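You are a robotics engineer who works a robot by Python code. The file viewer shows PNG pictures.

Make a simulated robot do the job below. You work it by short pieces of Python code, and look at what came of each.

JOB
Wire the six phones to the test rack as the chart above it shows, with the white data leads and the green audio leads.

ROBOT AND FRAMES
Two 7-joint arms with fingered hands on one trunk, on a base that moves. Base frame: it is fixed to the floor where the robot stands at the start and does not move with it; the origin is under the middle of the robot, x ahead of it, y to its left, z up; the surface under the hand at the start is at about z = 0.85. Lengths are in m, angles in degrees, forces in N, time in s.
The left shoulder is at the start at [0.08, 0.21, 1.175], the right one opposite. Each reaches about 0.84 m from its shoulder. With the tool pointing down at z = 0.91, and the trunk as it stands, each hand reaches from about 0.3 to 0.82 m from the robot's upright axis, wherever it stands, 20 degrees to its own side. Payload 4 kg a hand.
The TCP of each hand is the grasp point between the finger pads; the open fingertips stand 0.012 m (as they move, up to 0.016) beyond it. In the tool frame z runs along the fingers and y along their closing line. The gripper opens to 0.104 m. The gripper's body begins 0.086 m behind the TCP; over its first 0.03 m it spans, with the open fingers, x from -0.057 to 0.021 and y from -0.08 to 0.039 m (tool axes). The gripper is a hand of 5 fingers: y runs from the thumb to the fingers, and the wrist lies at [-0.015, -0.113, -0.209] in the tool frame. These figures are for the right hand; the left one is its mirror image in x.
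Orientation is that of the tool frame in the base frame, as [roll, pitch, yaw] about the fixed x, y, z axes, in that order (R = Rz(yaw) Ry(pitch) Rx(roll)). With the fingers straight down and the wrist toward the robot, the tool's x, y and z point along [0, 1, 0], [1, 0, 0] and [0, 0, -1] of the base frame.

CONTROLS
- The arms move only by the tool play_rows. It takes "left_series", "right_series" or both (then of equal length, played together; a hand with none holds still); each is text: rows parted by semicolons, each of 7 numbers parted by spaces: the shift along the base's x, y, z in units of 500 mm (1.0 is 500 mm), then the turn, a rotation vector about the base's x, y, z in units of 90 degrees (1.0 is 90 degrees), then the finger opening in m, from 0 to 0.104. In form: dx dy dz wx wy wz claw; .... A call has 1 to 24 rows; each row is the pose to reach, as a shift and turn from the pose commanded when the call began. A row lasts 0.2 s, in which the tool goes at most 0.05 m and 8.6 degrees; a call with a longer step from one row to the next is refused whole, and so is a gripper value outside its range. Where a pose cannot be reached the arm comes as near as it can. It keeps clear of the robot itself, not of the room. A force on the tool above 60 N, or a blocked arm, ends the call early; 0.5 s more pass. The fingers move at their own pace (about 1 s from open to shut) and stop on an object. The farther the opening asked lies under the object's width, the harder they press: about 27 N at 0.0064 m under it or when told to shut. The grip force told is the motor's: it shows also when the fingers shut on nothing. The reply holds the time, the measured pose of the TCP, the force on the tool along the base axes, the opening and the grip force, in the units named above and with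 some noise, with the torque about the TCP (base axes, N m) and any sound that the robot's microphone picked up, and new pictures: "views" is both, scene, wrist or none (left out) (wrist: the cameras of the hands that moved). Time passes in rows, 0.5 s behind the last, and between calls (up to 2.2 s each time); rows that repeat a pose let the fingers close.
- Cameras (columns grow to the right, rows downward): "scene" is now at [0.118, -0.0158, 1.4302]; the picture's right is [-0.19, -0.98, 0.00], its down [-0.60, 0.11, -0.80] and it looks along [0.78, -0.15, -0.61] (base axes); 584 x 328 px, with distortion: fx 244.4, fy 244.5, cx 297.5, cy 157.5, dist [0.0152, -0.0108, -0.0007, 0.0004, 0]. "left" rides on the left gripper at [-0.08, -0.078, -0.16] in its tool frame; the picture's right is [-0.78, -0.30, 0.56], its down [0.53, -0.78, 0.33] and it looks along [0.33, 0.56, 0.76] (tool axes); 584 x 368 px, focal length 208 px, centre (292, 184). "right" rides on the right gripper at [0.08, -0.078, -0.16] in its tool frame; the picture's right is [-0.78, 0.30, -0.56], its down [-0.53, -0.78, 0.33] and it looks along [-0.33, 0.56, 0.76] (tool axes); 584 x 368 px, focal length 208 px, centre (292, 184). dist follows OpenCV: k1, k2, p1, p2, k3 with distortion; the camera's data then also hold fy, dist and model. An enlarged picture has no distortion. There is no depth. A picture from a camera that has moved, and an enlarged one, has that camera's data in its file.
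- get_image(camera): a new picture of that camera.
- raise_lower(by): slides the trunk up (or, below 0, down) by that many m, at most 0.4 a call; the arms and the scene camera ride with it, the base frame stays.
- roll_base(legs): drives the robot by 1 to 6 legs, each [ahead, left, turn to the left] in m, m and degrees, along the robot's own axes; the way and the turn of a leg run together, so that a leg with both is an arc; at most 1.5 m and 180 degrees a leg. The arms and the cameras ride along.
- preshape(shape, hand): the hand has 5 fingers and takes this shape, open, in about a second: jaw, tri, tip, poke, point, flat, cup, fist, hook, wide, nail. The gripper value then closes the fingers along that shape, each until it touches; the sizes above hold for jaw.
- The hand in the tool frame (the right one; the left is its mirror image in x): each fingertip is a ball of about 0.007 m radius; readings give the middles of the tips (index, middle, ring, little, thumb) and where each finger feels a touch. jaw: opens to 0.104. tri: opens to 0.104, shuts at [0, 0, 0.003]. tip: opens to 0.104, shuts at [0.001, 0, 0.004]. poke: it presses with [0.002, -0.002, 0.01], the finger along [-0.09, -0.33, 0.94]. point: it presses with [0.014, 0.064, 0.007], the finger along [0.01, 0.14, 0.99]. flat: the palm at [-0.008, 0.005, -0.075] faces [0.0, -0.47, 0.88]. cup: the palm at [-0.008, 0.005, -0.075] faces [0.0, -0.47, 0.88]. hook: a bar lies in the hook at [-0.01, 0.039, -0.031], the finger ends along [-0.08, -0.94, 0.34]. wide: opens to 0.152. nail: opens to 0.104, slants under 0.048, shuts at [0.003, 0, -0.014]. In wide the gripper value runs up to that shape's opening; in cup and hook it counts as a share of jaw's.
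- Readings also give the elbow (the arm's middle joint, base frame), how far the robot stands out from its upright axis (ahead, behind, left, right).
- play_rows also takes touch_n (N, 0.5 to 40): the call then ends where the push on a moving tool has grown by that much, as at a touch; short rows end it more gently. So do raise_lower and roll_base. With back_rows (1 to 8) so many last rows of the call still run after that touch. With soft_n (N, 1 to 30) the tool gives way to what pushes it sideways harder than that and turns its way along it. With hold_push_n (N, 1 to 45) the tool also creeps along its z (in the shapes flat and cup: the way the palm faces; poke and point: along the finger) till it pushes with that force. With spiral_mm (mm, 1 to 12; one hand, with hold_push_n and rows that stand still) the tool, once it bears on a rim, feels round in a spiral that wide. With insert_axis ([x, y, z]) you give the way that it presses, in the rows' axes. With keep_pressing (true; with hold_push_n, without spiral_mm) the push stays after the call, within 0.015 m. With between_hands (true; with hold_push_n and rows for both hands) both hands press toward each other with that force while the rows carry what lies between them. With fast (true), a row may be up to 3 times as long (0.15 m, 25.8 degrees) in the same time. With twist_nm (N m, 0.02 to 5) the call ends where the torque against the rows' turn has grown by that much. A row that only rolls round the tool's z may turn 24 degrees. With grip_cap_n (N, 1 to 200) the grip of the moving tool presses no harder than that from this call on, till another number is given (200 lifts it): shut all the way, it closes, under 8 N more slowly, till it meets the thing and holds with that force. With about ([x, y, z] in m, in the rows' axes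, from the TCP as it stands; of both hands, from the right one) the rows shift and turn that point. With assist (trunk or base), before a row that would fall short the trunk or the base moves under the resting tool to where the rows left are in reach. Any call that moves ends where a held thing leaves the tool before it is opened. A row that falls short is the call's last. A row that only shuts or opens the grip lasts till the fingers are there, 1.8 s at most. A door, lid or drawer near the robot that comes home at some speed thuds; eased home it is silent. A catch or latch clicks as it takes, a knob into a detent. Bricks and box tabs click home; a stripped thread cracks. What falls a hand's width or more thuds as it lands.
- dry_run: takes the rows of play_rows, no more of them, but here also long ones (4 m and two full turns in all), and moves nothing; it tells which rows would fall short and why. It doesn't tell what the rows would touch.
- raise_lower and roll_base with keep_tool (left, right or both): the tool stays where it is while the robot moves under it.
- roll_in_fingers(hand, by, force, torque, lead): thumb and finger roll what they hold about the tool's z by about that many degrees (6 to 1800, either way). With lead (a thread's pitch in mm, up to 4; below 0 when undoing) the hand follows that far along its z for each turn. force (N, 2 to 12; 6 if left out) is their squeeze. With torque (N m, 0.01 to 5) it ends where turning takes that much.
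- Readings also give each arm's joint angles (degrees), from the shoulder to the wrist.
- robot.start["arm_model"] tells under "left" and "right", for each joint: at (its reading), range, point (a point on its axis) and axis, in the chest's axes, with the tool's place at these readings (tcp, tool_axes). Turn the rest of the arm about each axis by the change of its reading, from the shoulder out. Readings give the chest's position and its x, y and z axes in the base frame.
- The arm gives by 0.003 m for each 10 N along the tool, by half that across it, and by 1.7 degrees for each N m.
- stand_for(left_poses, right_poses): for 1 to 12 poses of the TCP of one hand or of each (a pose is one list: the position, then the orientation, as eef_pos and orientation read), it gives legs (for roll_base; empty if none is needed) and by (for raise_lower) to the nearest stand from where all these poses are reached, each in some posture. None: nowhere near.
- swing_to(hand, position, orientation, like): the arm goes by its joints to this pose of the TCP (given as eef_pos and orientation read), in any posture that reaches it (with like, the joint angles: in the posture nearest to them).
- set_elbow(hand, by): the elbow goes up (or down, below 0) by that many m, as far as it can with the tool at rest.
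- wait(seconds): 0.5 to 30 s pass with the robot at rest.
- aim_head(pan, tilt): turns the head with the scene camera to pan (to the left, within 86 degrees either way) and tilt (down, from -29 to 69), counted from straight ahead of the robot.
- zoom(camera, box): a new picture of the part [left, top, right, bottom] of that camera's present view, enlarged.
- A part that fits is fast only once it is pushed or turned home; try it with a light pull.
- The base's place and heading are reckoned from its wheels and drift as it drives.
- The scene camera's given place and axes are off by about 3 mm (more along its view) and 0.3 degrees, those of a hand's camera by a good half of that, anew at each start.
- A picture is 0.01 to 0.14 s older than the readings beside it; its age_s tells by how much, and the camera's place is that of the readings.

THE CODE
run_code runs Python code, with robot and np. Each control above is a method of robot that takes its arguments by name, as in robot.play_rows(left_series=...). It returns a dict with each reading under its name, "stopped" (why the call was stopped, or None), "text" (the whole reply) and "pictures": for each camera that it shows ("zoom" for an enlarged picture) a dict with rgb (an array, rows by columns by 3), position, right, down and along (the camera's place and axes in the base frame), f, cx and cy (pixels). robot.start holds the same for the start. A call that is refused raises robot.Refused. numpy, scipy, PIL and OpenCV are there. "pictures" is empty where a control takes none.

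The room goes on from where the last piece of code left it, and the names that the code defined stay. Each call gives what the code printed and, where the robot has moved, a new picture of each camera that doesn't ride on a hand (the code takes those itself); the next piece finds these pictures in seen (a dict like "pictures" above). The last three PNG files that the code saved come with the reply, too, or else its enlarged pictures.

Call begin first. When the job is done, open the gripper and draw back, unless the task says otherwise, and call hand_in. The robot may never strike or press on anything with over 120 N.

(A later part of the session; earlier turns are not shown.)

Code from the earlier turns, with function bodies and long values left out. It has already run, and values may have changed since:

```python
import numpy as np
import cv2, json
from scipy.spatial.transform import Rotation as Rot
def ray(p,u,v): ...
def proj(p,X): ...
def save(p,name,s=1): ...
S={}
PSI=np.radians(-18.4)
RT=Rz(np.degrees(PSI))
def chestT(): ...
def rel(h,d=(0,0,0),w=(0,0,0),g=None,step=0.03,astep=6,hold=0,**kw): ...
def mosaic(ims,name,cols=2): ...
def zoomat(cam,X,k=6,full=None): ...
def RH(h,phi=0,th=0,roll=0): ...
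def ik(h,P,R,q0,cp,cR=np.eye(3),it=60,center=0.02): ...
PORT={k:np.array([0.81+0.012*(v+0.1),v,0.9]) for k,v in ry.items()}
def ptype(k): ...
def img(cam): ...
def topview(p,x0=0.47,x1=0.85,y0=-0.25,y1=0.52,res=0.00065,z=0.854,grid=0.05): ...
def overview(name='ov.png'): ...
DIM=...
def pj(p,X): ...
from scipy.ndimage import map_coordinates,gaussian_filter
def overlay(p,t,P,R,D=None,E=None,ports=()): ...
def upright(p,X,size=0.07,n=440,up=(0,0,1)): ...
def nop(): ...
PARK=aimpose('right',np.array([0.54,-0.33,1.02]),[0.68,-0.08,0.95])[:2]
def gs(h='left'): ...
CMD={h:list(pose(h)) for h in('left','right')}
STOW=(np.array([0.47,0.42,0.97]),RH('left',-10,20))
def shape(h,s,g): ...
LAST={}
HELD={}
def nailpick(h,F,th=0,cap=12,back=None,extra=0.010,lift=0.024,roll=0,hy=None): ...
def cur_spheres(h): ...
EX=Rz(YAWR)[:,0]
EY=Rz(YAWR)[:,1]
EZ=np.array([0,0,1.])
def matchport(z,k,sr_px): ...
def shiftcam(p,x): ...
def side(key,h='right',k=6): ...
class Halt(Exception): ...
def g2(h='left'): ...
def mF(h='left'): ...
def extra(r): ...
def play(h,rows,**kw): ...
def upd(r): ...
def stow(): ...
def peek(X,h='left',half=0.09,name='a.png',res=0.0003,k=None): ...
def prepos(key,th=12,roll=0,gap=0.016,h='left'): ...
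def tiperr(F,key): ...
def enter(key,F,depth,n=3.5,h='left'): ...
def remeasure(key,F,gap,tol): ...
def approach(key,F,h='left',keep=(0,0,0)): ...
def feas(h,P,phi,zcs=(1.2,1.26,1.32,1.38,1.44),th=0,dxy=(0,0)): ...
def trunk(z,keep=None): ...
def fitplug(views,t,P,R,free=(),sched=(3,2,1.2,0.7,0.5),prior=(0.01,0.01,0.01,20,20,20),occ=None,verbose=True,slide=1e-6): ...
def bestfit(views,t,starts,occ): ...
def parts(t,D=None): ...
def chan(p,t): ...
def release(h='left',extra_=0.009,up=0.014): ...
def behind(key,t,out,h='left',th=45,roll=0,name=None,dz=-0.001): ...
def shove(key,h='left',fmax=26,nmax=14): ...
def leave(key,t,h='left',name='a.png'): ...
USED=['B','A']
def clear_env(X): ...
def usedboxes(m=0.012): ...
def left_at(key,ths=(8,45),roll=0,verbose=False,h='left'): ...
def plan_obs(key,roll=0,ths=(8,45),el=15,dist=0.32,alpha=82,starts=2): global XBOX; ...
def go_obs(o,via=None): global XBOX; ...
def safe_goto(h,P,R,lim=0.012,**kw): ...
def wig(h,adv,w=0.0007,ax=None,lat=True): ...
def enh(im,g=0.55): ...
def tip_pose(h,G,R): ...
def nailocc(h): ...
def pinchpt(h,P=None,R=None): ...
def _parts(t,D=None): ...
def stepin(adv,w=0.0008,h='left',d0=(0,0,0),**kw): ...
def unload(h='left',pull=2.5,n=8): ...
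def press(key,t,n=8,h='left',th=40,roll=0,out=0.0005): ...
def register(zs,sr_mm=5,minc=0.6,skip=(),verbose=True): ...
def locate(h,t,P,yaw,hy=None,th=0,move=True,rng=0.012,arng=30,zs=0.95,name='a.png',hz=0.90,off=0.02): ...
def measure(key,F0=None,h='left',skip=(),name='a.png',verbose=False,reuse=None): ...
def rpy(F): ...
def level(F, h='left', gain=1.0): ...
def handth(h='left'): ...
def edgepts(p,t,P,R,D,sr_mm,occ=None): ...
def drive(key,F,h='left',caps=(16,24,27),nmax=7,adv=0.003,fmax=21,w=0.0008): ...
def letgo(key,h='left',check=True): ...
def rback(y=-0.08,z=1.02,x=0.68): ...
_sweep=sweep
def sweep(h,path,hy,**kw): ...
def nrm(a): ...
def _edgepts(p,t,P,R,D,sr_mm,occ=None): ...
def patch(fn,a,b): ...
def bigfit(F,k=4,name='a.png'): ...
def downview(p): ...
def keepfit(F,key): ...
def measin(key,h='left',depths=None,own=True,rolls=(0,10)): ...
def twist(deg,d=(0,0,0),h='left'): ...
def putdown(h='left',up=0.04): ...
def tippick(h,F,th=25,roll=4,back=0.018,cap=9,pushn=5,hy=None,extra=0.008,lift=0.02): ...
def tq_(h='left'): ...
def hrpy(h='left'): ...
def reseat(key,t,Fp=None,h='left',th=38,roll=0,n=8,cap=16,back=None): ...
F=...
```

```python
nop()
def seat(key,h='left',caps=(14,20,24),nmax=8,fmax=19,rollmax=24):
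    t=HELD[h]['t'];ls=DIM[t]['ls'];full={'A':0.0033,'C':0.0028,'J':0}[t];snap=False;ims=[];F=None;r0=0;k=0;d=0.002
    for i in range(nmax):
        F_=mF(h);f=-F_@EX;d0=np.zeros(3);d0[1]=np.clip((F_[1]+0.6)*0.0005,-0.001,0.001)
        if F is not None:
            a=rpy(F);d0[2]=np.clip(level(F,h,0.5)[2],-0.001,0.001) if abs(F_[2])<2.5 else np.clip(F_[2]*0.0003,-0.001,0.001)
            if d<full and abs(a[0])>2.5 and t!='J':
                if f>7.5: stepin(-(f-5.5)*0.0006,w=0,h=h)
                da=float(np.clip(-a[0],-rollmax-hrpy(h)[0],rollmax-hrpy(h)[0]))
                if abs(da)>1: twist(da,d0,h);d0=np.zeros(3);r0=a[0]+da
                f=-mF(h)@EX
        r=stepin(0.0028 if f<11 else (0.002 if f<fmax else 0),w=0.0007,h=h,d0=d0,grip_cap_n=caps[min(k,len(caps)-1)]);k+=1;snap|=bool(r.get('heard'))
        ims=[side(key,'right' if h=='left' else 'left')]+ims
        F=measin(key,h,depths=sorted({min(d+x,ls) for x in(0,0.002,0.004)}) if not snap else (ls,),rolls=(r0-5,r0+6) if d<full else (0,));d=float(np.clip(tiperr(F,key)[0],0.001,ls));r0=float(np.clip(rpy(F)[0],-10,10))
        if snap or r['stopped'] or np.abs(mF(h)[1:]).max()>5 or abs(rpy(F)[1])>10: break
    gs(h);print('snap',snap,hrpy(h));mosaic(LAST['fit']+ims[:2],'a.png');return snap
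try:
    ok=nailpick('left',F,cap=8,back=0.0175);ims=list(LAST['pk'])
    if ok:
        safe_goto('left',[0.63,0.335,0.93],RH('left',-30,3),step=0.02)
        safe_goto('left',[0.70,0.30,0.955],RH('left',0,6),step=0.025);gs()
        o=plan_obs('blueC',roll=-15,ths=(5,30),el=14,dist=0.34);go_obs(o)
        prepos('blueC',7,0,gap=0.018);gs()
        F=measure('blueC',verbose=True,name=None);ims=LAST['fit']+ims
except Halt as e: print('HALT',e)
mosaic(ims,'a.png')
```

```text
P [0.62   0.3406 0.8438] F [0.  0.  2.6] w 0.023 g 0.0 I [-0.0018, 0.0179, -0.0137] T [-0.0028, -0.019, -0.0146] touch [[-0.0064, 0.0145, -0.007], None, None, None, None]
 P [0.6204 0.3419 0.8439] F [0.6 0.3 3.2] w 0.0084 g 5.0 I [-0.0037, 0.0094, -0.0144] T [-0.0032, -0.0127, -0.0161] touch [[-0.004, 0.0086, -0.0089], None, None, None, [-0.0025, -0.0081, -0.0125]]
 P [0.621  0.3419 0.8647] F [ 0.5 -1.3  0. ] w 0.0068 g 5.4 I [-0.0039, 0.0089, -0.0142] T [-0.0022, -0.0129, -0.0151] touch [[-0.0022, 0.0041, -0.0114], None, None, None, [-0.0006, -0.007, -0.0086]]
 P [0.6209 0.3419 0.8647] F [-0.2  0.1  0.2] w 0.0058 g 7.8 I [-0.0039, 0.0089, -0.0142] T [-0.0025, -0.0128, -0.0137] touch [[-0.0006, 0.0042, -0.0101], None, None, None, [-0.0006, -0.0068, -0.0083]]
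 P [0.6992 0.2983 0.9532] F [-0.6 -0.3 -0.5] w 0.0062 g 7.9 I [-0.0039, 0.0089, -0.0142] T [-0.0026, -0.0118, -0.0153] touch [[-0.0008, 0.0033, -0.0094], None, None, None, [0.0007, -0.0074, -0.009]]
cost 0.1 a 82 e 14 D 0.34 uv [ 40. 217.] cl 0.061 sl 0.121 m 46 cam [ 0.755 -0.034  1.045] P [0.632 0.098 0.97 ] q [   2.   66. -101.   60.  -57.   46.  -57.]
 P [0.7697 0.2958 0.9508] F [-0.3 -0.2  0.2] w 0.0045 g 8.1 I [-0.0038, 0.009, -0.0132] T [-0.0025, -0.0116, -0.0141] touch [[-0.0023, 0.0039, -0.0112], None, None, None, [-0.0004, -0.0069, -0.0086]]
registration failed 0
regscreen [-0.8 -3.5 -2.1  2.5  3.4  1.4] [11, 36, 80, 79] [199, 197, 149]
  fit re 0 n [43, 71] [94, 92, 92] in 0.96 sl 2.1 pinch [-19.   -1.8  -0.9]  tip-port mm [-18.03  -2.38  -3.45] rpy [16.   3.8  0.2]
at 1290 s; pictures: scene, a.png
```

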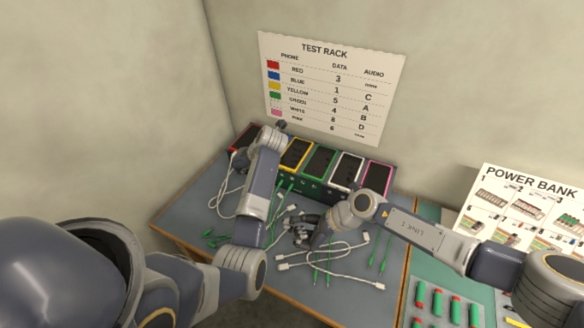

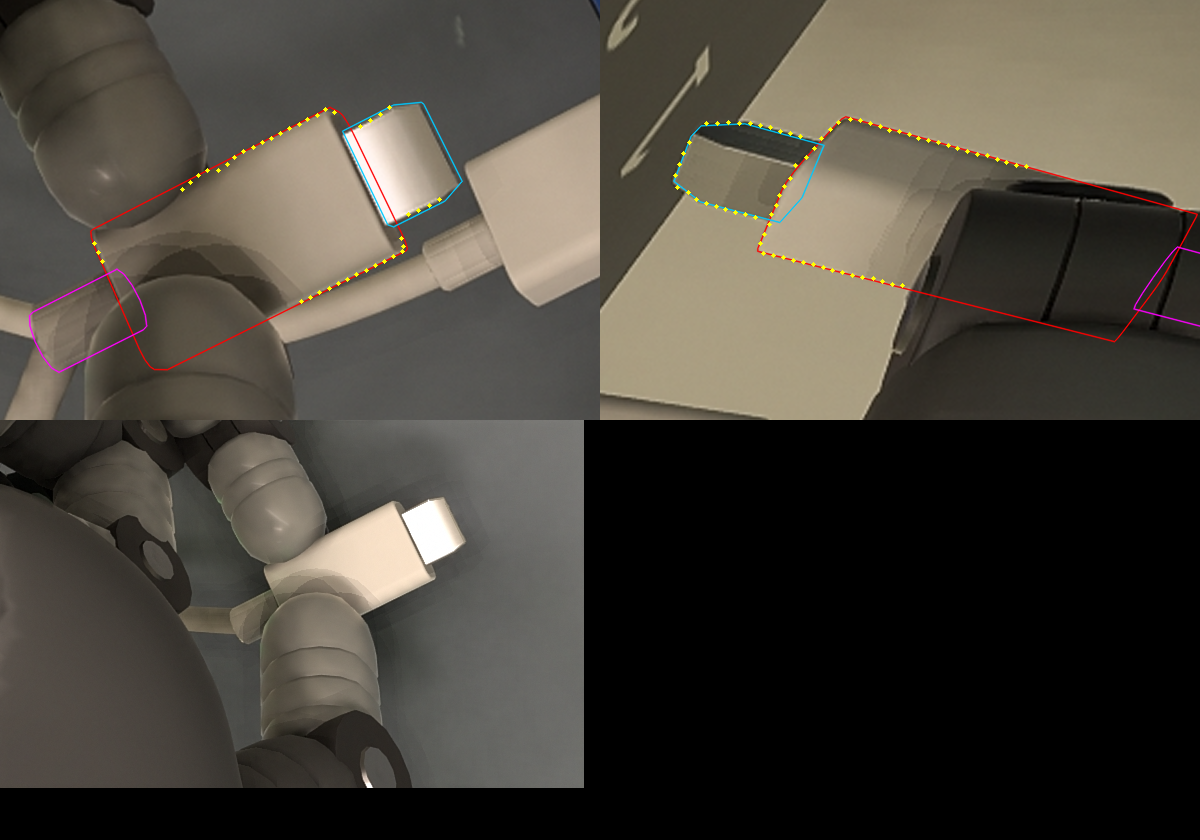

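```python
nop()
f=img('right');key='blueC';z=zoomat('right',PORT[key]-EX*0.018,6,f);z2=zoomat('right',PORT[key]-EY*0.09-EZ*0.03,3,f)
ims=[]
for p in(f,z,z2):
    im=p['rgb'].copy()
    for k in PORT:
        if (PORT[k]-p['position'])@p['along']>0.05:
            u=proj(p,PORT[k]);cv2.circle(im,(int(u[0]),int(u[1])),2,(0,255,255),-1)
            m=matchport(p,k,12) if p is not f else None
            if m: print(k,(m[0]-u).round(1),round(m[1],2))
    ims.append(im)
mosaic(ims,'a.png')
```

```text
blueC [-11.2   1.8] 0.43
A [  9.8 -10.1] 0.17
at 1290 s; pictures: a.png
```

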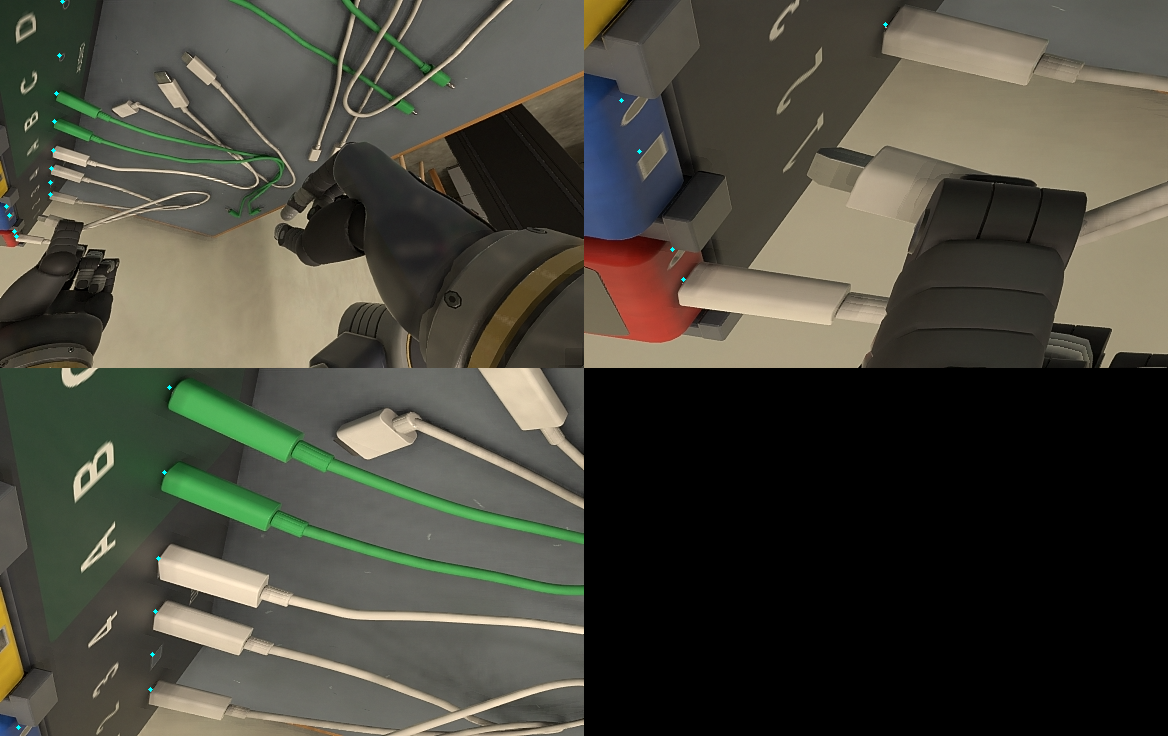

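```python
nop()
_matchport=matchport
def portring(k):
    t=ptype(k);out=[]
    for off,wt in((0.7,1.0),(0.0,0.6)):
        if t=='J':
            for a in np.linspace(0,2*np.pi,20,endpoint=False):
                r=2.3+off;out.append((r*np.cos(a),r*np.sin(a),-np.sin(a),np.cos(a),wt))
        else:
            a,b={'A':(6.7,2.95),'C':(4.8,1.9)}[t];a+=off;b+=off
            for s in np.linspace(-0.85,0.85,7):
                out+=[(s*a,b,1,0,wt),(s*a,-b,1,0,wt)]
            for s in np.linspace(-0.8,0.8,5):
                out+=[(a,s*b,0,1,wt),(-a,s*b,0,1,wt)]
    return np.array(out)
def matchport2(z,k,sr_px):
    X=PORT[k];c=proj(z,X);H,W=z['rgb'].shape[:2];q=portring(k);Q=X+(q[:,:1]*EY+q[:,1:2]*EZ)/1000;U=pj(z,Q)
    if U[:,0].min()<3 or U[:,1].min()<3 or U[:,0].max()>W-4 or U[:,1].max()>H-4: return None
    T=pj(z,Q+(q[:,2:3]*EY+q[:,3:4]*EZ)*1e-4)-U;T/=np.linalg.norm(T,axis=1)[:,None];N=np.c_[-T[:,1],T[:,0]]
    if '_gx' not in z:
        a=gaussian_filter(z['rgb'].astype(np.float32),(0.6,0.6,0));z['_gy'],z['_gx']=np.gradient(a,axis=(0,1))
    def score(sh):
        P=U[None]+sh[:,None];co=[P[...,1],P[...,0]];s=0
        for ch in range(3): s=s+(map_coordinates(z['_gx'][...,ch],co,order=1,mode='nearest')*N[:,0]+map_coordinates(z['_gy'][...,ch],co,order=1,mode='nearest')*N[:,1])**2
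        g=np.sqrt(s/3);return (np.sqrt(np.minimum(g,30))*q[:,4]).sum(1)/q[:,4].sum()
    r=np.arange(-sr_px,sr_px+0.1,1.0);sh=np.stack(np.meshgrid(r,r),-1).reshape(-1,2);sc=score(sh);b=sh[sc.argmax()]
    if np.abs(b).max()>=sr_px: return None
    r=np.arange(-1,1.01,0.2);s2=b+np.stack(np.meshgrid(r,r),-1).reshape(-1,2);sc2=score(s2);b=s2[sc2.argmax()]
    return c+b,float(sc2.max())
for p in(z,z2):
    for k in PORT:
        if (PORT[k]-p['position'])@p['along']>0.05:
            m=matchport2(p,k,18)
            if m: print(k,(m[0]-proj(p,PORT[k])).round(1),round(m[1],2))
```

```text
redC [4.  5.8] 2.84
blueC [13.2  4.4] 3.66
blueJ [15.2  5.2] 3.26
1 [2.8 1.8] 3.51
2 [3.2 2.2] 2.82
3 [3.2 3.6] 3.51
4 [4.8 1.2] 3.32
A [3.2 3. ] 2.75
B [8.  2.4] 2.72
at 1290 s; pictures: none, as the robot has not moved
```

```python
nop()
patch('find_obs',"ng(o['fv']-10)/4,","ng(o['fv']-10)/4,ng(o['uv'][0]-130)/12,ng(450-o['uv'][0])/12,ng(o['uv'][1]-80)/12,ng(300-o['uv'][1])/12,")
def matchport(z,k,sr_px):
    m=_matchport(z,k,sr_px)
    if m and m[1]>0.6: return m
    m=matchport2(z,k,sr_px)
    return (m[0],0.61) if m and m[1]>2.9 else None
REF={}
def trackref(z,ref,key):
    z=dict(z,**{k:ref[k] for k in('position','right','down','along')});H,W=z['rgb'].shape[:2]
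    s=z['f']/ref['f'];M=np.array([[s,0,z['cx']-s*ref['cx']],[0,s,z['cy']-s*ref['cy']]])
    a=cv2.warpAffine(ref['rgb'],M,(W,H),flags=cv2.INTER_CUBIC).astype(np.float32);ok=cv2.warpAffine(np.ones((H,W),np.float32),M,(W,H))>0.99;b=z['rgb'].astype(np.float32)
    out=[];n=20;m=10
    for v in range(n+m,H-n-m,20):
        for u in range(n+m,W-n-m,20):
            o,d=ray(z,u,v);X=o+d*((PORT[key]-o)@EX)/(d@EX)
            if d@EX<=0 or X[1]>PORT[key][1]+0.01 or X[2]<0.855 or not ok[v-n:v+n,u-n:u+n].all(): continue
            T=a[v-n:v+n,u-n:u+n];g=T.mean(2);gy,gx=np.gradient(gaussian_filter(g,1));ev=np.linalg.eigvalsh([[np.mean(gx*gx),np.mean(gx*gy)],[np.mean(gx*gy),np.mean(gy*gy)]])
            if ev[0]<1.5: continue
            cc=cv2.matchTemplate(b[v-n-m:v+n+m,u-n-m:u+n+m],T,cv2.TM_CCOEFF_NORMED);j,i=np.unravel_index(cc.argmax(),cc.shape)
            if cc.max()<0.9 or not(0<i<2*m and 0<j<2*m): continue
            sp=lambda a,b,c:0.5*(a-c)/(a-2*b+c+1e-9);out.append([i-m+sp(*cc[j,i-1:i+2]),j-m+sp(*cc[j-1:j+2,i])])
    if len(out)<4: return None
    sh=np.median(out,0);z['cx']+=sh[0];z['cy']+=sh[1];LAST['track']=(len(out),sh.round(2));return z
def obsreg(key,o,skip=(),verbose=True):
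    sg=1 if o=='right' else -1
    f=img(o);z=zoomat(o,PORT[key]-EX*0.016,6,f);r=REF.get(o)
    if r and r['key']==key and np.linalg.norm(r['P']-CMD[o][0])<1e-6 and np.abs(r['R']-CMD[o][1]).max()<1e-6:
        zt=trackref(z,r['z'],key)
        if zt is not None:
            if verbose: print('track',LAST['track'])
            return zt
        print('track lost')
    z2=zoomat(o,PORT[key]-EY*0.09*sg+EZ*(0.025 if len(key)==1 else -0.02),3,f)
    x=register([z,z2],skip=tuple(skip)+tuple(USED),verbose=True)
    if x is None: return z
    z=shiftcam(z,x);REF[o]=dict(key=key,P=CMD[o][0].copy(),R=CMD[o][1].copy(),z=z);return z
try:
    o=plan_obs('blueC',roll=-15,ths=(5,30),el=14,dist=0.33,alpha=80);go_obs(o)
    F=measure('blueC',verbose=True,name=None);F=measure('blueC',F,verbose=True,name=None);gs()
    z=F['views'][1];mosaic(LAST['fit']+[overlay(z,'C',F['P'],F['R'],ports=['blueC','blueJ'])],'a.png')
except Halt as e: print('HALT',e)
```

```text
cost 0.0 a 80 e 14 D 0.33 uv [130. 184.] cl 0.064 sl 0.084 m 53 cam [ 0.746 -0.021  1.042] P [0.653 0.146 1.002] q [  0.  60. -94.  61. -56.  34. -53.]
reg [ 1.1 -0.1 -1.2 -1.5  0.  -0.1] blueC:0.09 blueJ:0.09 blueC:0.17 blueJ:0.31 yellowC:0.05 yellowJ:0.04
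regscreen [-0.9 -3.6 -2.1  2.7  2.6  1.2] [13, 37, 80, 79] [200, 200, 152]
  fit re 0 n [38, 62] [75, 74, 73] in 0.89 sl -0.6 pinch [-20.5  -1.7  -0.7]  tip-port mm [-16.6   -2.04  -3.87] rpy [16.5  4.   1. ]
track (38, array([-0.01, -0.  ]))
regscreen [-0.9 -3.6 -2.2  2.9  2.7  1.2] [13, 36, 80, 79] [202, 199, 151]
  fit re 0 n [44, 61] [86, 84, 79] in 0.95 sl 0.4 pinch [-20.6  -2.   -0.5]  tip-port mm [-16.48  -2.28  -3.85] rpy [15.6  3.6 -0.3]
 P [0.7697 0.2959 0.9508] F [-1.5 -0.6 -0.1] w 0.0045 g 7.9 I [-0.0038, 0.009, -0.0132] T [-0.0025, -0.0116, -0.0141] touch [[-0.0031, 0.0042, -0.0108], None, None, None, [-0.001, -0.0068, -0.0084]]
at 1291 s; pictures: scene, a.png
```

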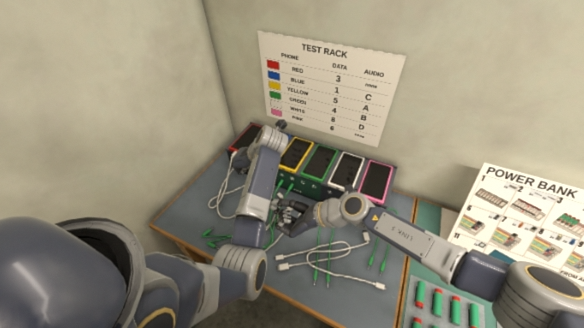

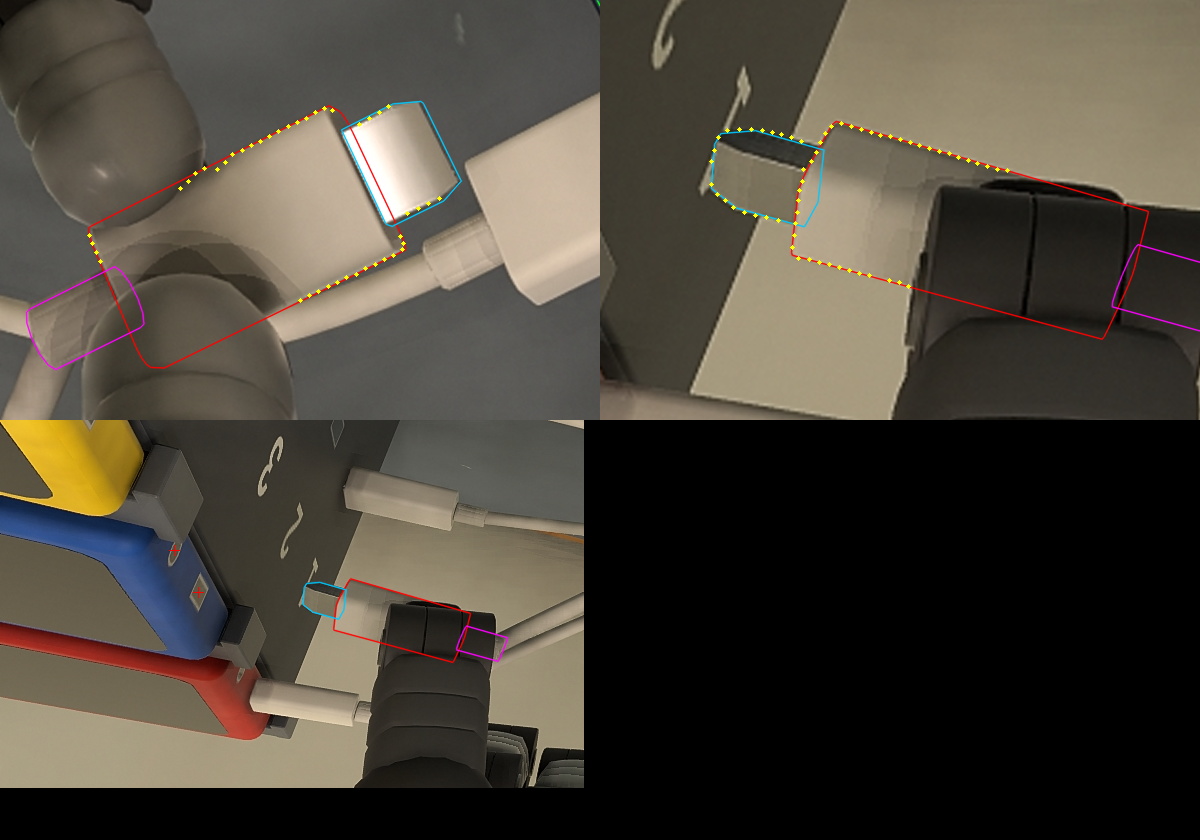

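```python
nop()
try:
    F=approach('blueC',F,keep=(-1.5,0,0));gs();print(hrpy());ims=list(LAST['fit'])
    r=enter('blueC',F,0.005,n=3);g2()
    F=measin('blueC',rolls=(-3,6),depths=(0.0015,0.003));ims+=LAST['fit']
except Halt as e: print('HALT',e);ims=LAST['fit']
mosaic(ims,'a.png')
```

```text
fit re 0 n [44, 64] [86, 86, 85] in 0.94 sl 0.7 pinch [-19.9   2.   -1. ]  tip-port mm [-11.72   1.07  -1.33] rpy [1.2 1.2 3. ]
  fit re 0 n [42, 75] [89, 88, 87] in 0.91 sl 0.8 pinch [-19.8  -1.6   0.2]  tip-port mm [-5.5  -0.39 -0.21] rpy [-1.  -0.1 -0.5]
  fit re 0 n [49, 58] [80, 80, 79] in 0.91 sl -0.2 pinch [-18.9  -1.3  -1.6]  tip-port mm [-2.4   1.29 -1.07] rpy [2.3 2.6 1.7]
  fit re 0 n [48, 75] [92, 90, 90] in 0.89 sl 1.0 pinch [-19.7  -1.3   0.6]  tip-port mm [-2.33 -0.12  0.83] rpy [2.1 2.9 2.2]
 P [0.7857 0.2945 0.9551] F [ 0.6 -0.1 -0.5] w 0.0048 g 8.0 I [-0.0037, 0.0091, -0.014] T [-0.0044, -0.0113, -0.0137] touch [[-0.0026, 0.004, -0.0111], None, None, None, [0.0, -0.0067, -0.0083]]
[-20.1 -11.2   0.3]
push stopped in row 7 (left hand): the force on the tool changed  [] P [0.7897 0.2956 0.9529] F [-2.6  0.9 -0.2] w 0.0051 g 8.1 I [-0.0037, 0.0091, -0.014] T [-0.003, -0.012, -0.0145] touch [[-0.0033, 0.0039, -0.0107], None, None, None, [-0.0019, -0.0077, -0.0078]]
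 P [0.7897 0.2956 0.9529] F [-2.6  0.9 -0.2] T [-0.05 -0.01  0.02] w 0.0051 g 8.1 tI [-0.0033, 0.0039, -0.0107] tT [-0.0019, -0.0077, -0.0078] 
  in n [37, 58] [70, 70, 69] sl -0.3 pinch [-18.5   0.   -0.2]  tip-port mm [ 1.4  -0.48  0.01] rpy [ 4.2  1.4 -0. ]
at 1297 s; pictures: scene, a.png
```

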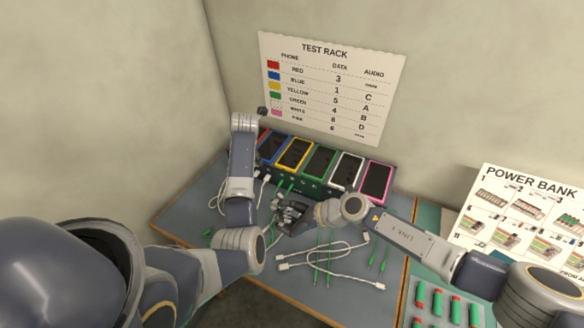

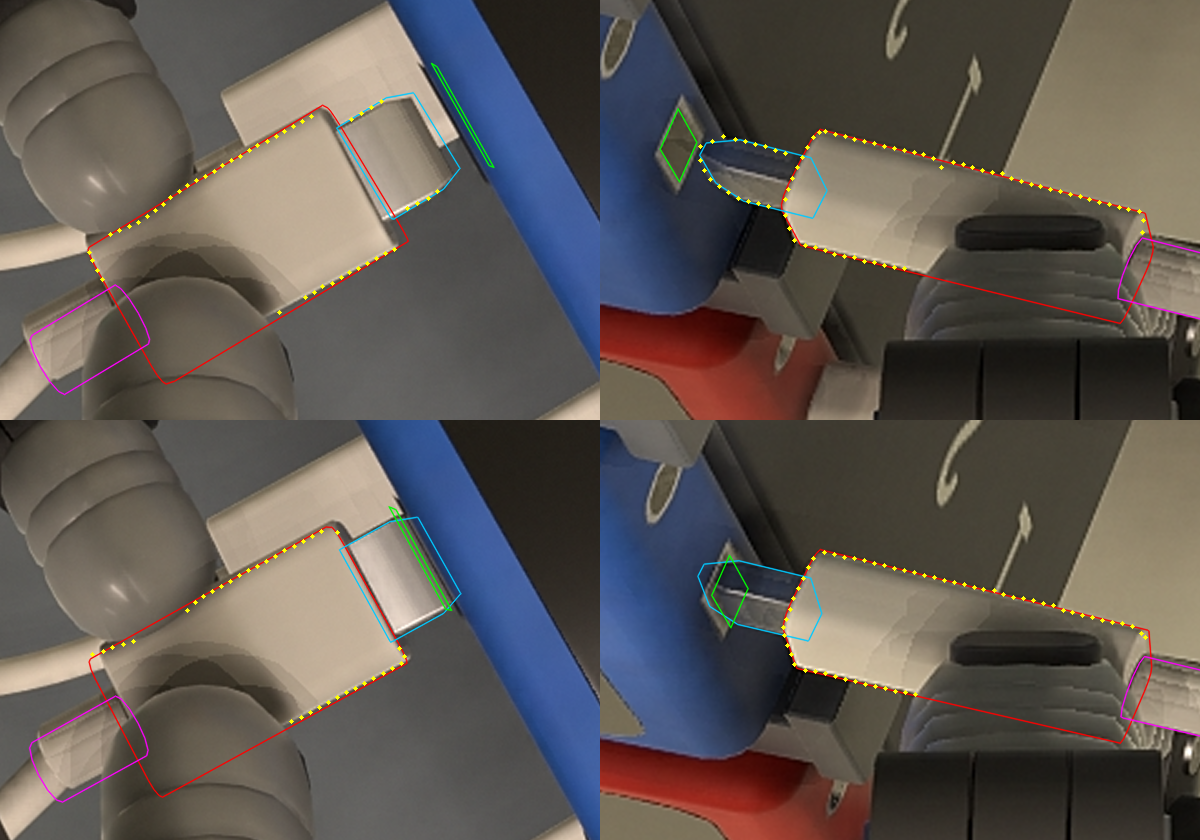

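```python
nop()
twist(-4,(0,0.0005,0))
snap=seat('blueC',rollmax=32)
```

```text
twist F [-2.1  0.1  0. ] 
  F [-5.6  0.1  0. ] g 14.0 T [-0.0021, -0.0116, -0.015]  
  in n [30, 51] [68, 68, 63] sl -0.4 pinch [-17.8  -0.9  -1.8]  tip-port mm [ 1.88 -0.59  0.16] rpy [ 1.   0.6 -2.1]
  F [-9.2 -0.6  1.3] g 19.6 T [-0.0018, -0.0118, -0.0134]  
  in n [28, 50] [63, 62, 61] sl -0.4 pinch [-17.3  -1.5  -0.2]  tip-port mm [ 3.52 -0.15  0.11] rpy [ 3.7  0.1 -3. ]
  F [-10.2  -1.1   0.2] g 24.4 T [-0.0018, -0.0118, -0.0134]  
  in n [28, 47] [61, 56, 55] sl 0.7 pinch [-17.8  -2.4  -0.1]  tip-port mm [ 5.31 -0.51  0.18] rpy [ 3.5 -0.8 -4.5]
   >> ['heard: snap']
  F [-12.7  -0.5   0.1] g 24.0 T [-0.0018, -0.0118, -0.0134] snap 
  in n [24, 44] [56] sl 0.8 pinch [-18.9  -2.6  -0.1]  tip-port mm [ 6.76 -0.34  0.26] rpy [ 4.5 -0.8 -3.1]
 P [0.7962 0.2945 0.9521] F [-12.7  -0.5   0.1] w 0.0032 g 24.0 I [-0.0038, 0.0082, -0.014] T [-0.0018, -0.0118, -0.0134] touch [[-0.0034, 0.0041, -0.0106], None, None, None, [-0.0039, -0.0073, -0.008]]
snap True [-24.3 -11.3   1.2]
at 1304 s; pictures: scene, a.png
```

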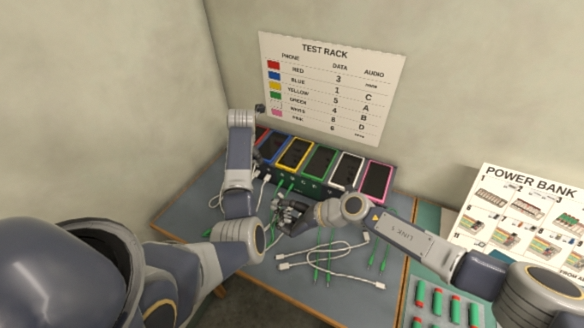

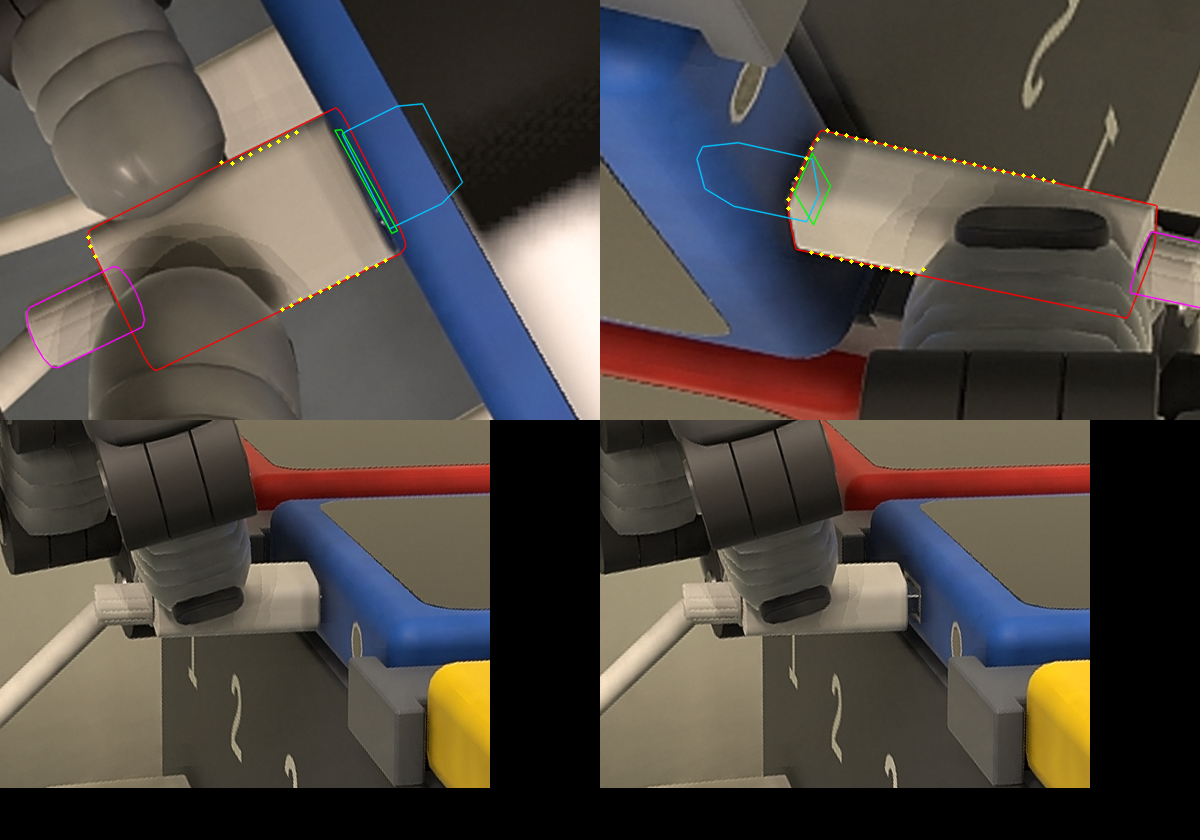

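```python
nop()
Fp=letgo('blueC');ims=bigfit(Fp,name=None)
f=img('right');ims.append(upright(zoomat('right',PORT['1']-EX*0.012,6,f),PORT['1']-EX*0.012,0.05,420)['rgb'])
rback(-0.12,1.03)
rel('left',(-0.02,0,0.02));stow();zs=overview();mosaic(ims,'a.png')
```

```text
inport blueC: face-port mm [ 0.51  0.01 -0.07] rpy [ 3.4 -2.5 -0.7] n [72, 79] [115, 114, 114] off [-0.2 -2.1 -1.4]
at 1320 s; pictures: scene, ov.png, a.png
```

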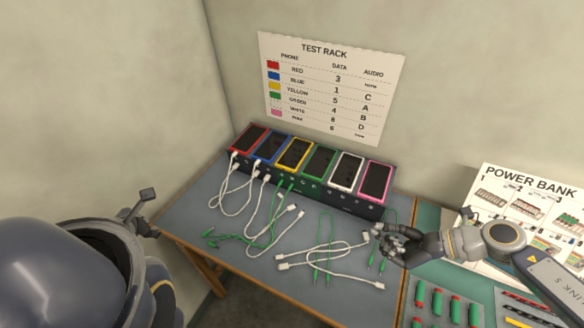

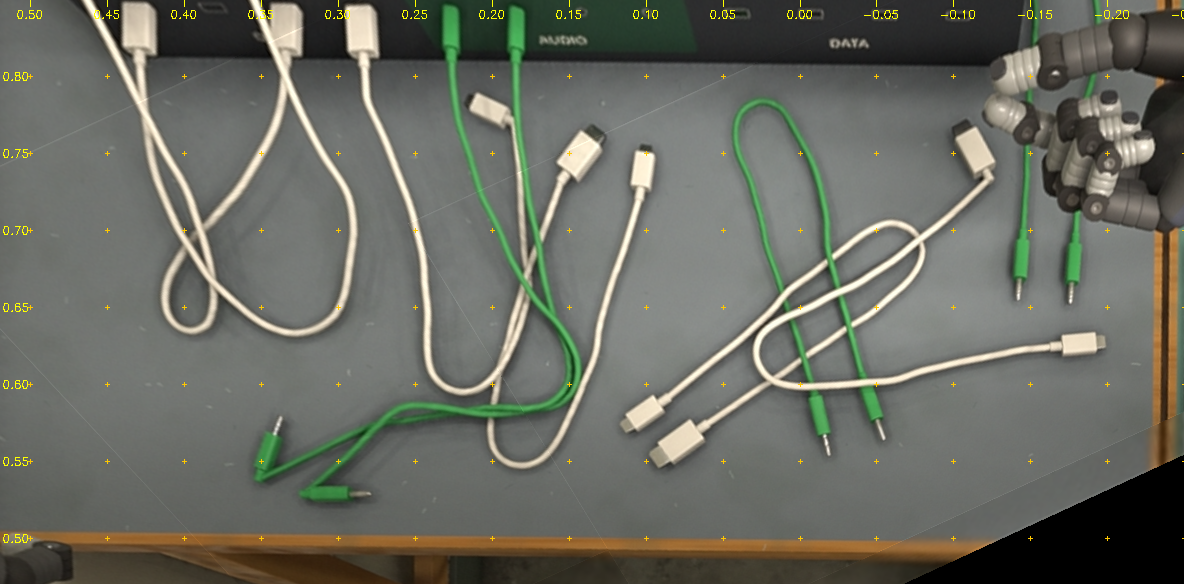

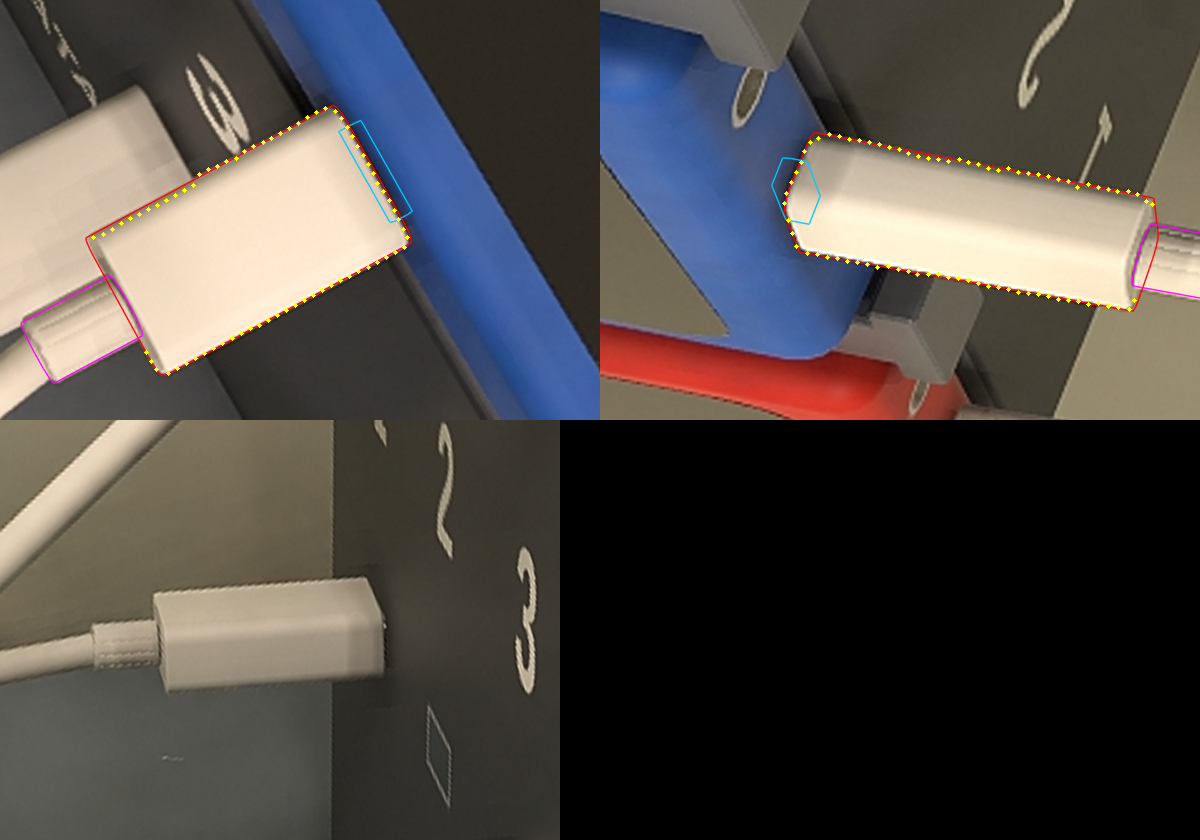

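```python
nop()
cp,cR=chestT();print(cp,Rot.from_matrix(cR).as_euler('xyz',degrees=True),PSI)
def marg(P,R,cp,h='left'):
    q,_,_,_=ik(h,P,RH(h,-45,10),[45,30,-30,80,10,-80,30],cp);R0=RH(h,-45,10);w=Rot.from_matrix(R@R0.T).as_rotvec()
    for s in np.linspace(0,1,5)[1:]: q,e,m,pts=ik(h,P,Rot.from_rotvec(w*s).as_matrix()@R0,q,cp,it=25)
    return m if e<0.002 else -1
for yc in(-0.28,-0.35,-0.42):
  for zc in(1.33,):
    c=np.array([cp[0],yc,zc]);print(yc,zc,end=': ')
    for k,rs in(('8',(-18,0)),('5',(-18,0)),('D',(0,8)),('C',(8,)),('pinkC',(-24,0)),('whiteJ',(28,)),('greenJ',(28,)),('yellowC',(-24,)),('yellowJ',(28,)),('blueJ',(28,))):
        print(k,[int(marg(PORT[k]-[0.025,0,0.01],RH('left',0,12,r),c)) for r in rs],end=' ')
    print()
```

```text
[ 0.2205 -0.1128  1.3297] [-0.0018  0.1023  0.0085] -0.32114058236695664
-0.28 1.33: 8 [24, 22] 5 [30, 29] D [34, 34] C [38] pinkC [15, 16] whiteJ [18] greenJ [25] yellowC [29] yellowJ [35] blueJ [47] 
-0.35 1.33: 8 [26, 25] 5 [34, 35] D [40, 41] C [45] pinkC [17, 18] whiteJ [23] greenJ [32] yellowC [35] yellowJ [44] blueJ [40] 
-0.42 1.33: 8 [30, 29] 5 [39, 42] D [47, 48] C [42] pinkC [20, 22] whiteJ [30] greenJ [41] yellowC [0] yellowJ [45] blueJ [24]
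at 1320 s; pictures: none, as the robot has not moved
```

```python
nop()
print(PARK,{k:v for k,v in S.items() if 'stand' in k or 'base' in k or 'out' in k})
try: safe_goto('right',[0.56,-0.13,1.06],CMD['right'][1])
except Halt as e: print('HALT',e)
for h in('left','right'):
    sp=cur_spheres(h);print(h,min((clear_env(sp[0]+[0,-d,0])-sp[1]).min() for d in np.linspace(0,0.25,6)),sp[0][:,0].max())
# registration of the scene camera before the drive, as a baseline
def sceneobs(ys=(0.30,0.16,0.03,-0.08)):
    f=img('scene');return [zoomat('scene',[0.811,y,0.93],6,f) for y in ys]
zs=sceneobs();x=register(zs,sr_mm=6,skip=tuple(USED));mosaic(zs,'a.png')
```

```text
(array([ 0.7035, -0.2523,  0.9471]), array([[-0.784 ,  0.4766,  0.3978],
       [ 0.6208,  0.6019,  0.5023],
       [ 0.    ,  0.6408, -0.7677]])) {'stands out': [0.516, 0.27, 0.594, 0.49], "right joints allow a turn about the tool's z of": [80.0, -90.0], "left joints allow a turn about the tool's z of": [220.0, -210.0]}
left 0.06829736631286934 0.4767116394273938
right 0.10152101506893338 0.6517109876022051
reg [ 0.2 -0.4  0.4  0.   0.6  0.5] 2:0.14 C:0.21 redJ:0.13 blueJ:0.16 yellowC:0.04 yellowJ:0.13 C:0.12 D:0.16 5:0.20 blueJ:0.22 yellowC:0.20 yellowJ:0.07 greenC:0.09 greenJ:0.02 whiteC:0.24 C:0.12 D:0.10 5:0.05 6:0.07 7:0.11 8:0.17 yellowJ:0.17 greenC:0.07 greenJ:0.13 whiteC:0.03 whiteJ:0.06 pinkC:0.10 pinkJ:0.10 5:0.22 6:0.11 7:0.09 8:0.05 whiteC:0.23 whiteJ:0.18 pinkC:0.14 pinkJ:0.10
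at 1321 s; pictures: scene, a.png
```

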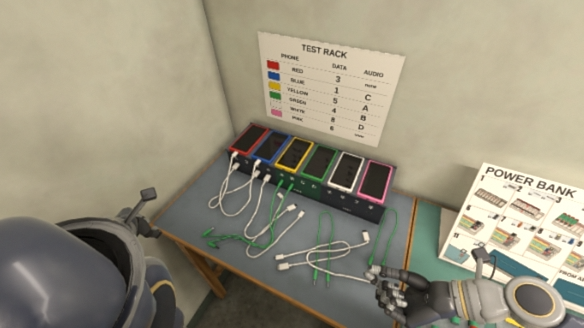

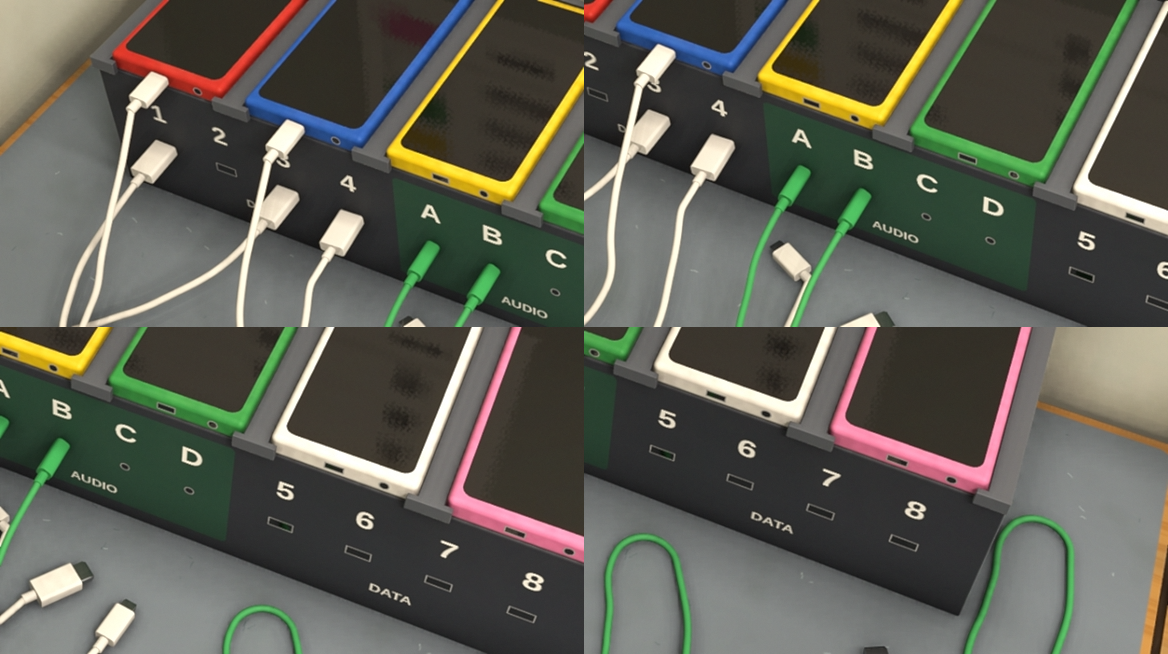

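```python
nop()
r=upd(robot.roll_base(legs=[[0,-0.22,0]]));print(r['stopped']);extra(r)
OFF=np.zeros(3)
def toT(p):
    q=dict(p)
    for k in('position','right','down','along'): q[k]=RT.T@np.array(p[k])
    q['position']=q['position']+OFF;return q
def pose(h,r=None):
    r=r or S
    return RT.T@np.array(r[h+'_eef_pos'])+OFF,RT.T@Rot.from_euler('xyz',r[h+'_orientation'],degrees=True).as_matrix()
def chestT(): return RT.T@np.array(S['chest position'])+OFF,RT.T@np.array(S['chest axes']).T
for h in CMD: CMD[h]=list(pose(h))
print(chestT()[0],Rot.from_matrix(chestT()[1]).as_euler('xyz',degrees=True))
zs=sceneobs();ims=[]
for p in zs:
    im=p['rgb'].copy()
    for k in PORT:
        u=proj(p,PORT[k]);cv2.circle(im,(int(u[0]),int(u[1])),2,(0,255,255),-1)
    ims.append(im)
mosaic(ims,'a.png')
```

```text
None
[ 0.2198 -0.3331  1.3296] [0.0847 0.0753 0.0086]
at 1324 s; pictures: scene, a.png
```

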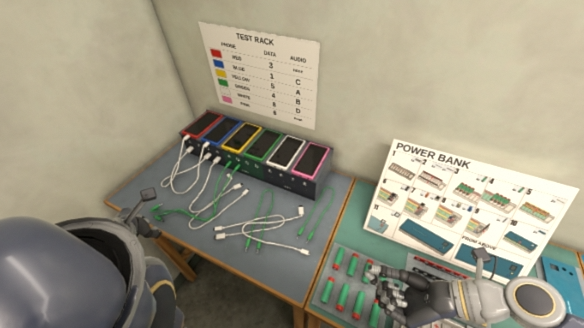

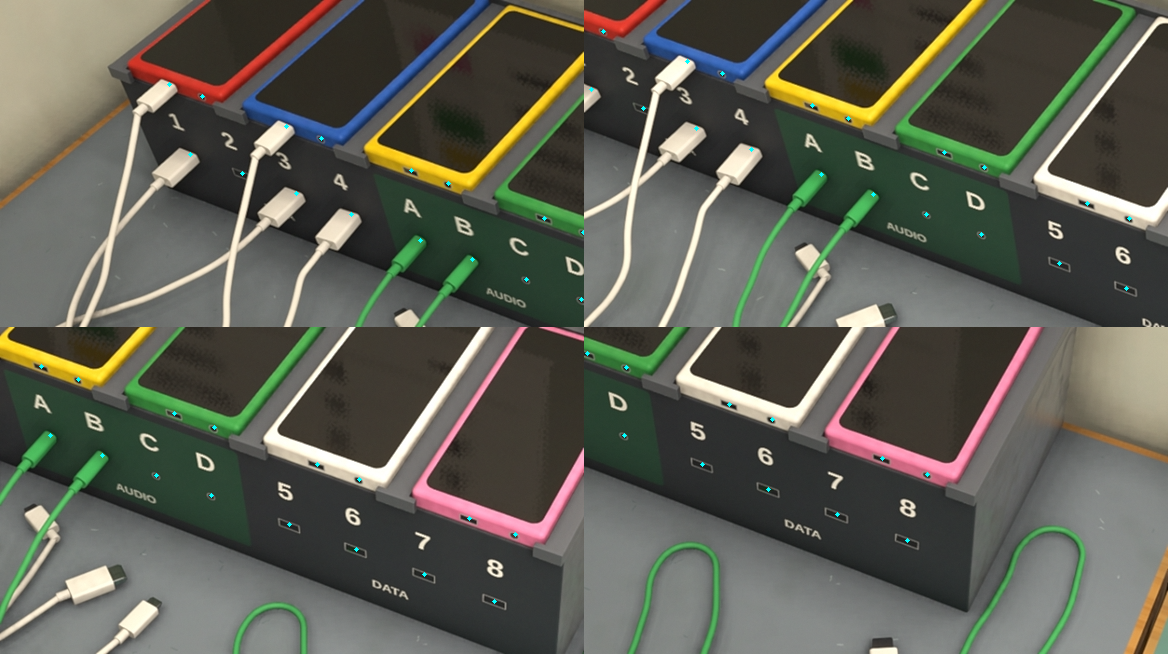

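```python
nop()
x=register(zs,sr_mm=6,skip=tuple(USED),verbose=False);print((x*1000).round(2))
for Q in(PORT['8'],PORT['C'],PORT['yellowC']):
    c=zs[0]['position'];print(((c+x[:3]+Rot.from_rotvec(x[3:]).apply(Q-c)-Q)*1000).round(2))
def overview(name='ov.png'):
    f=img('scene');zs=[zoomat('scene',[0.66,y,0.86],3.2,f) for y in(0.36,0.14,-0.1)]
    im=topview([f]+zs,y0=-0.27,y1=0.45,res=0.0006,x1=0.87);save(im,name);return zs
STOW=(np.array([0.45,0.26,0.97]),STOW[1]);safe_goto('left',*STOW)
zs=overview()
```

```text
[ 0.97 -0.53  1.03 -0.07  1.13 -0.22]
[ 0.25 -0.68  0.48]
[ 0.3  -0.68  0.46]
[ 0.39 -0.67  0.45]
at 1325 s; pictures: scene, ov.png
```

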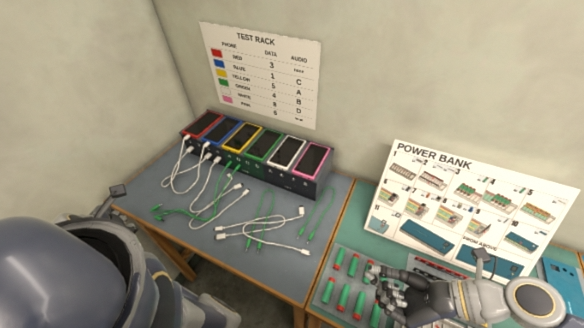

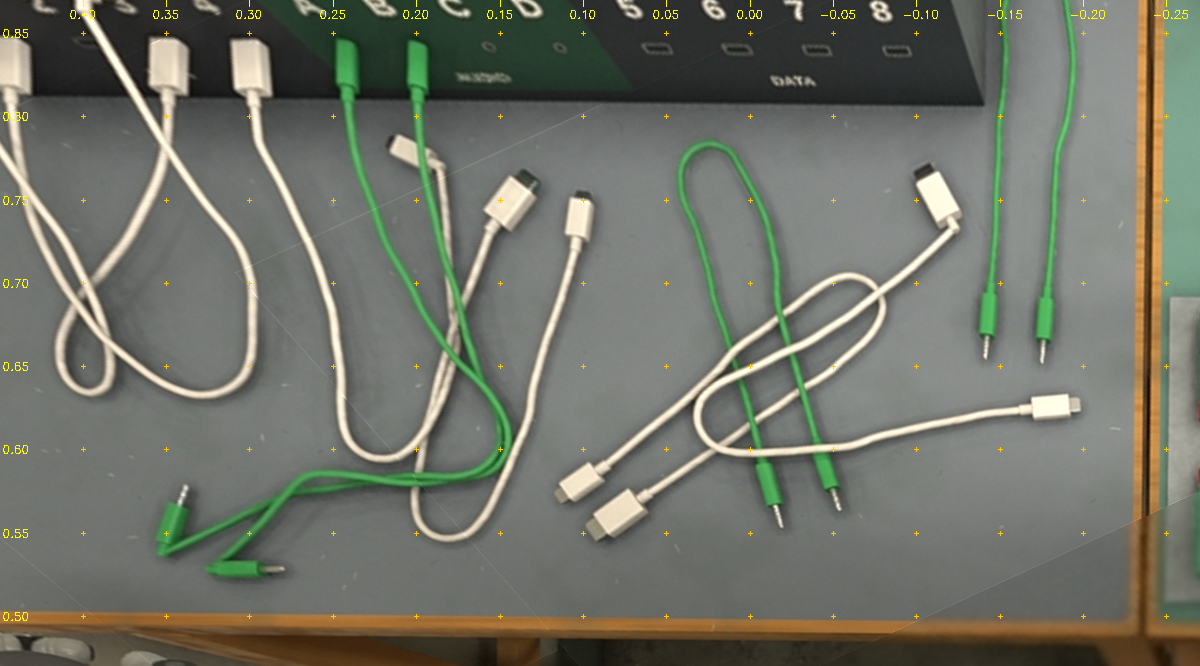

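```python
nop()
try:
    o=plan_obs('8',roll=-15,ths=(8,30),el=16,dist=0.26,alpha=76,starts=4)
    feas('left',[0.745,-0.118,0.845],20)
    safe_goto('left',[0.60,0.05,1.0],RH('left',-10,10))
    shape('left','nail',0.026)
    F=locate('left','A',[0.762,-0.107],28,hy=10,hz=0.91,off=0.02,zs=0.97);print(S['left_joint angles'])
except Halt as e: print('HALT',e)
```

```text
cost 2.3 a 73 e 20 D 0.33 uv [131. 129.] cl 0.035 sl 0.042 m 43 cam [ 0.705 -0.401  1.013] P [ 0.624 -0.225  0.992] q [  38.   49. -104.   82.  -61.   39.  -63.]
left [0.745, -0.118, 0.845] 20 1.2: m20 c0.010 | 1.26: m16 c0.010 | 1.32: m18 c0.010 | 1.38: m17 c0.010 | 1.44: -
loc [ 0.7624 -0.1038  0.8537] 28.6 [87, 87, 50, 50, 87] [ 0.3 -0.2 28.6]
[-19.0, 34.4, 9.4, 61.8, -41.4, -106.5, 103.4]
at 1331 s; pictures: scene, a.png
```

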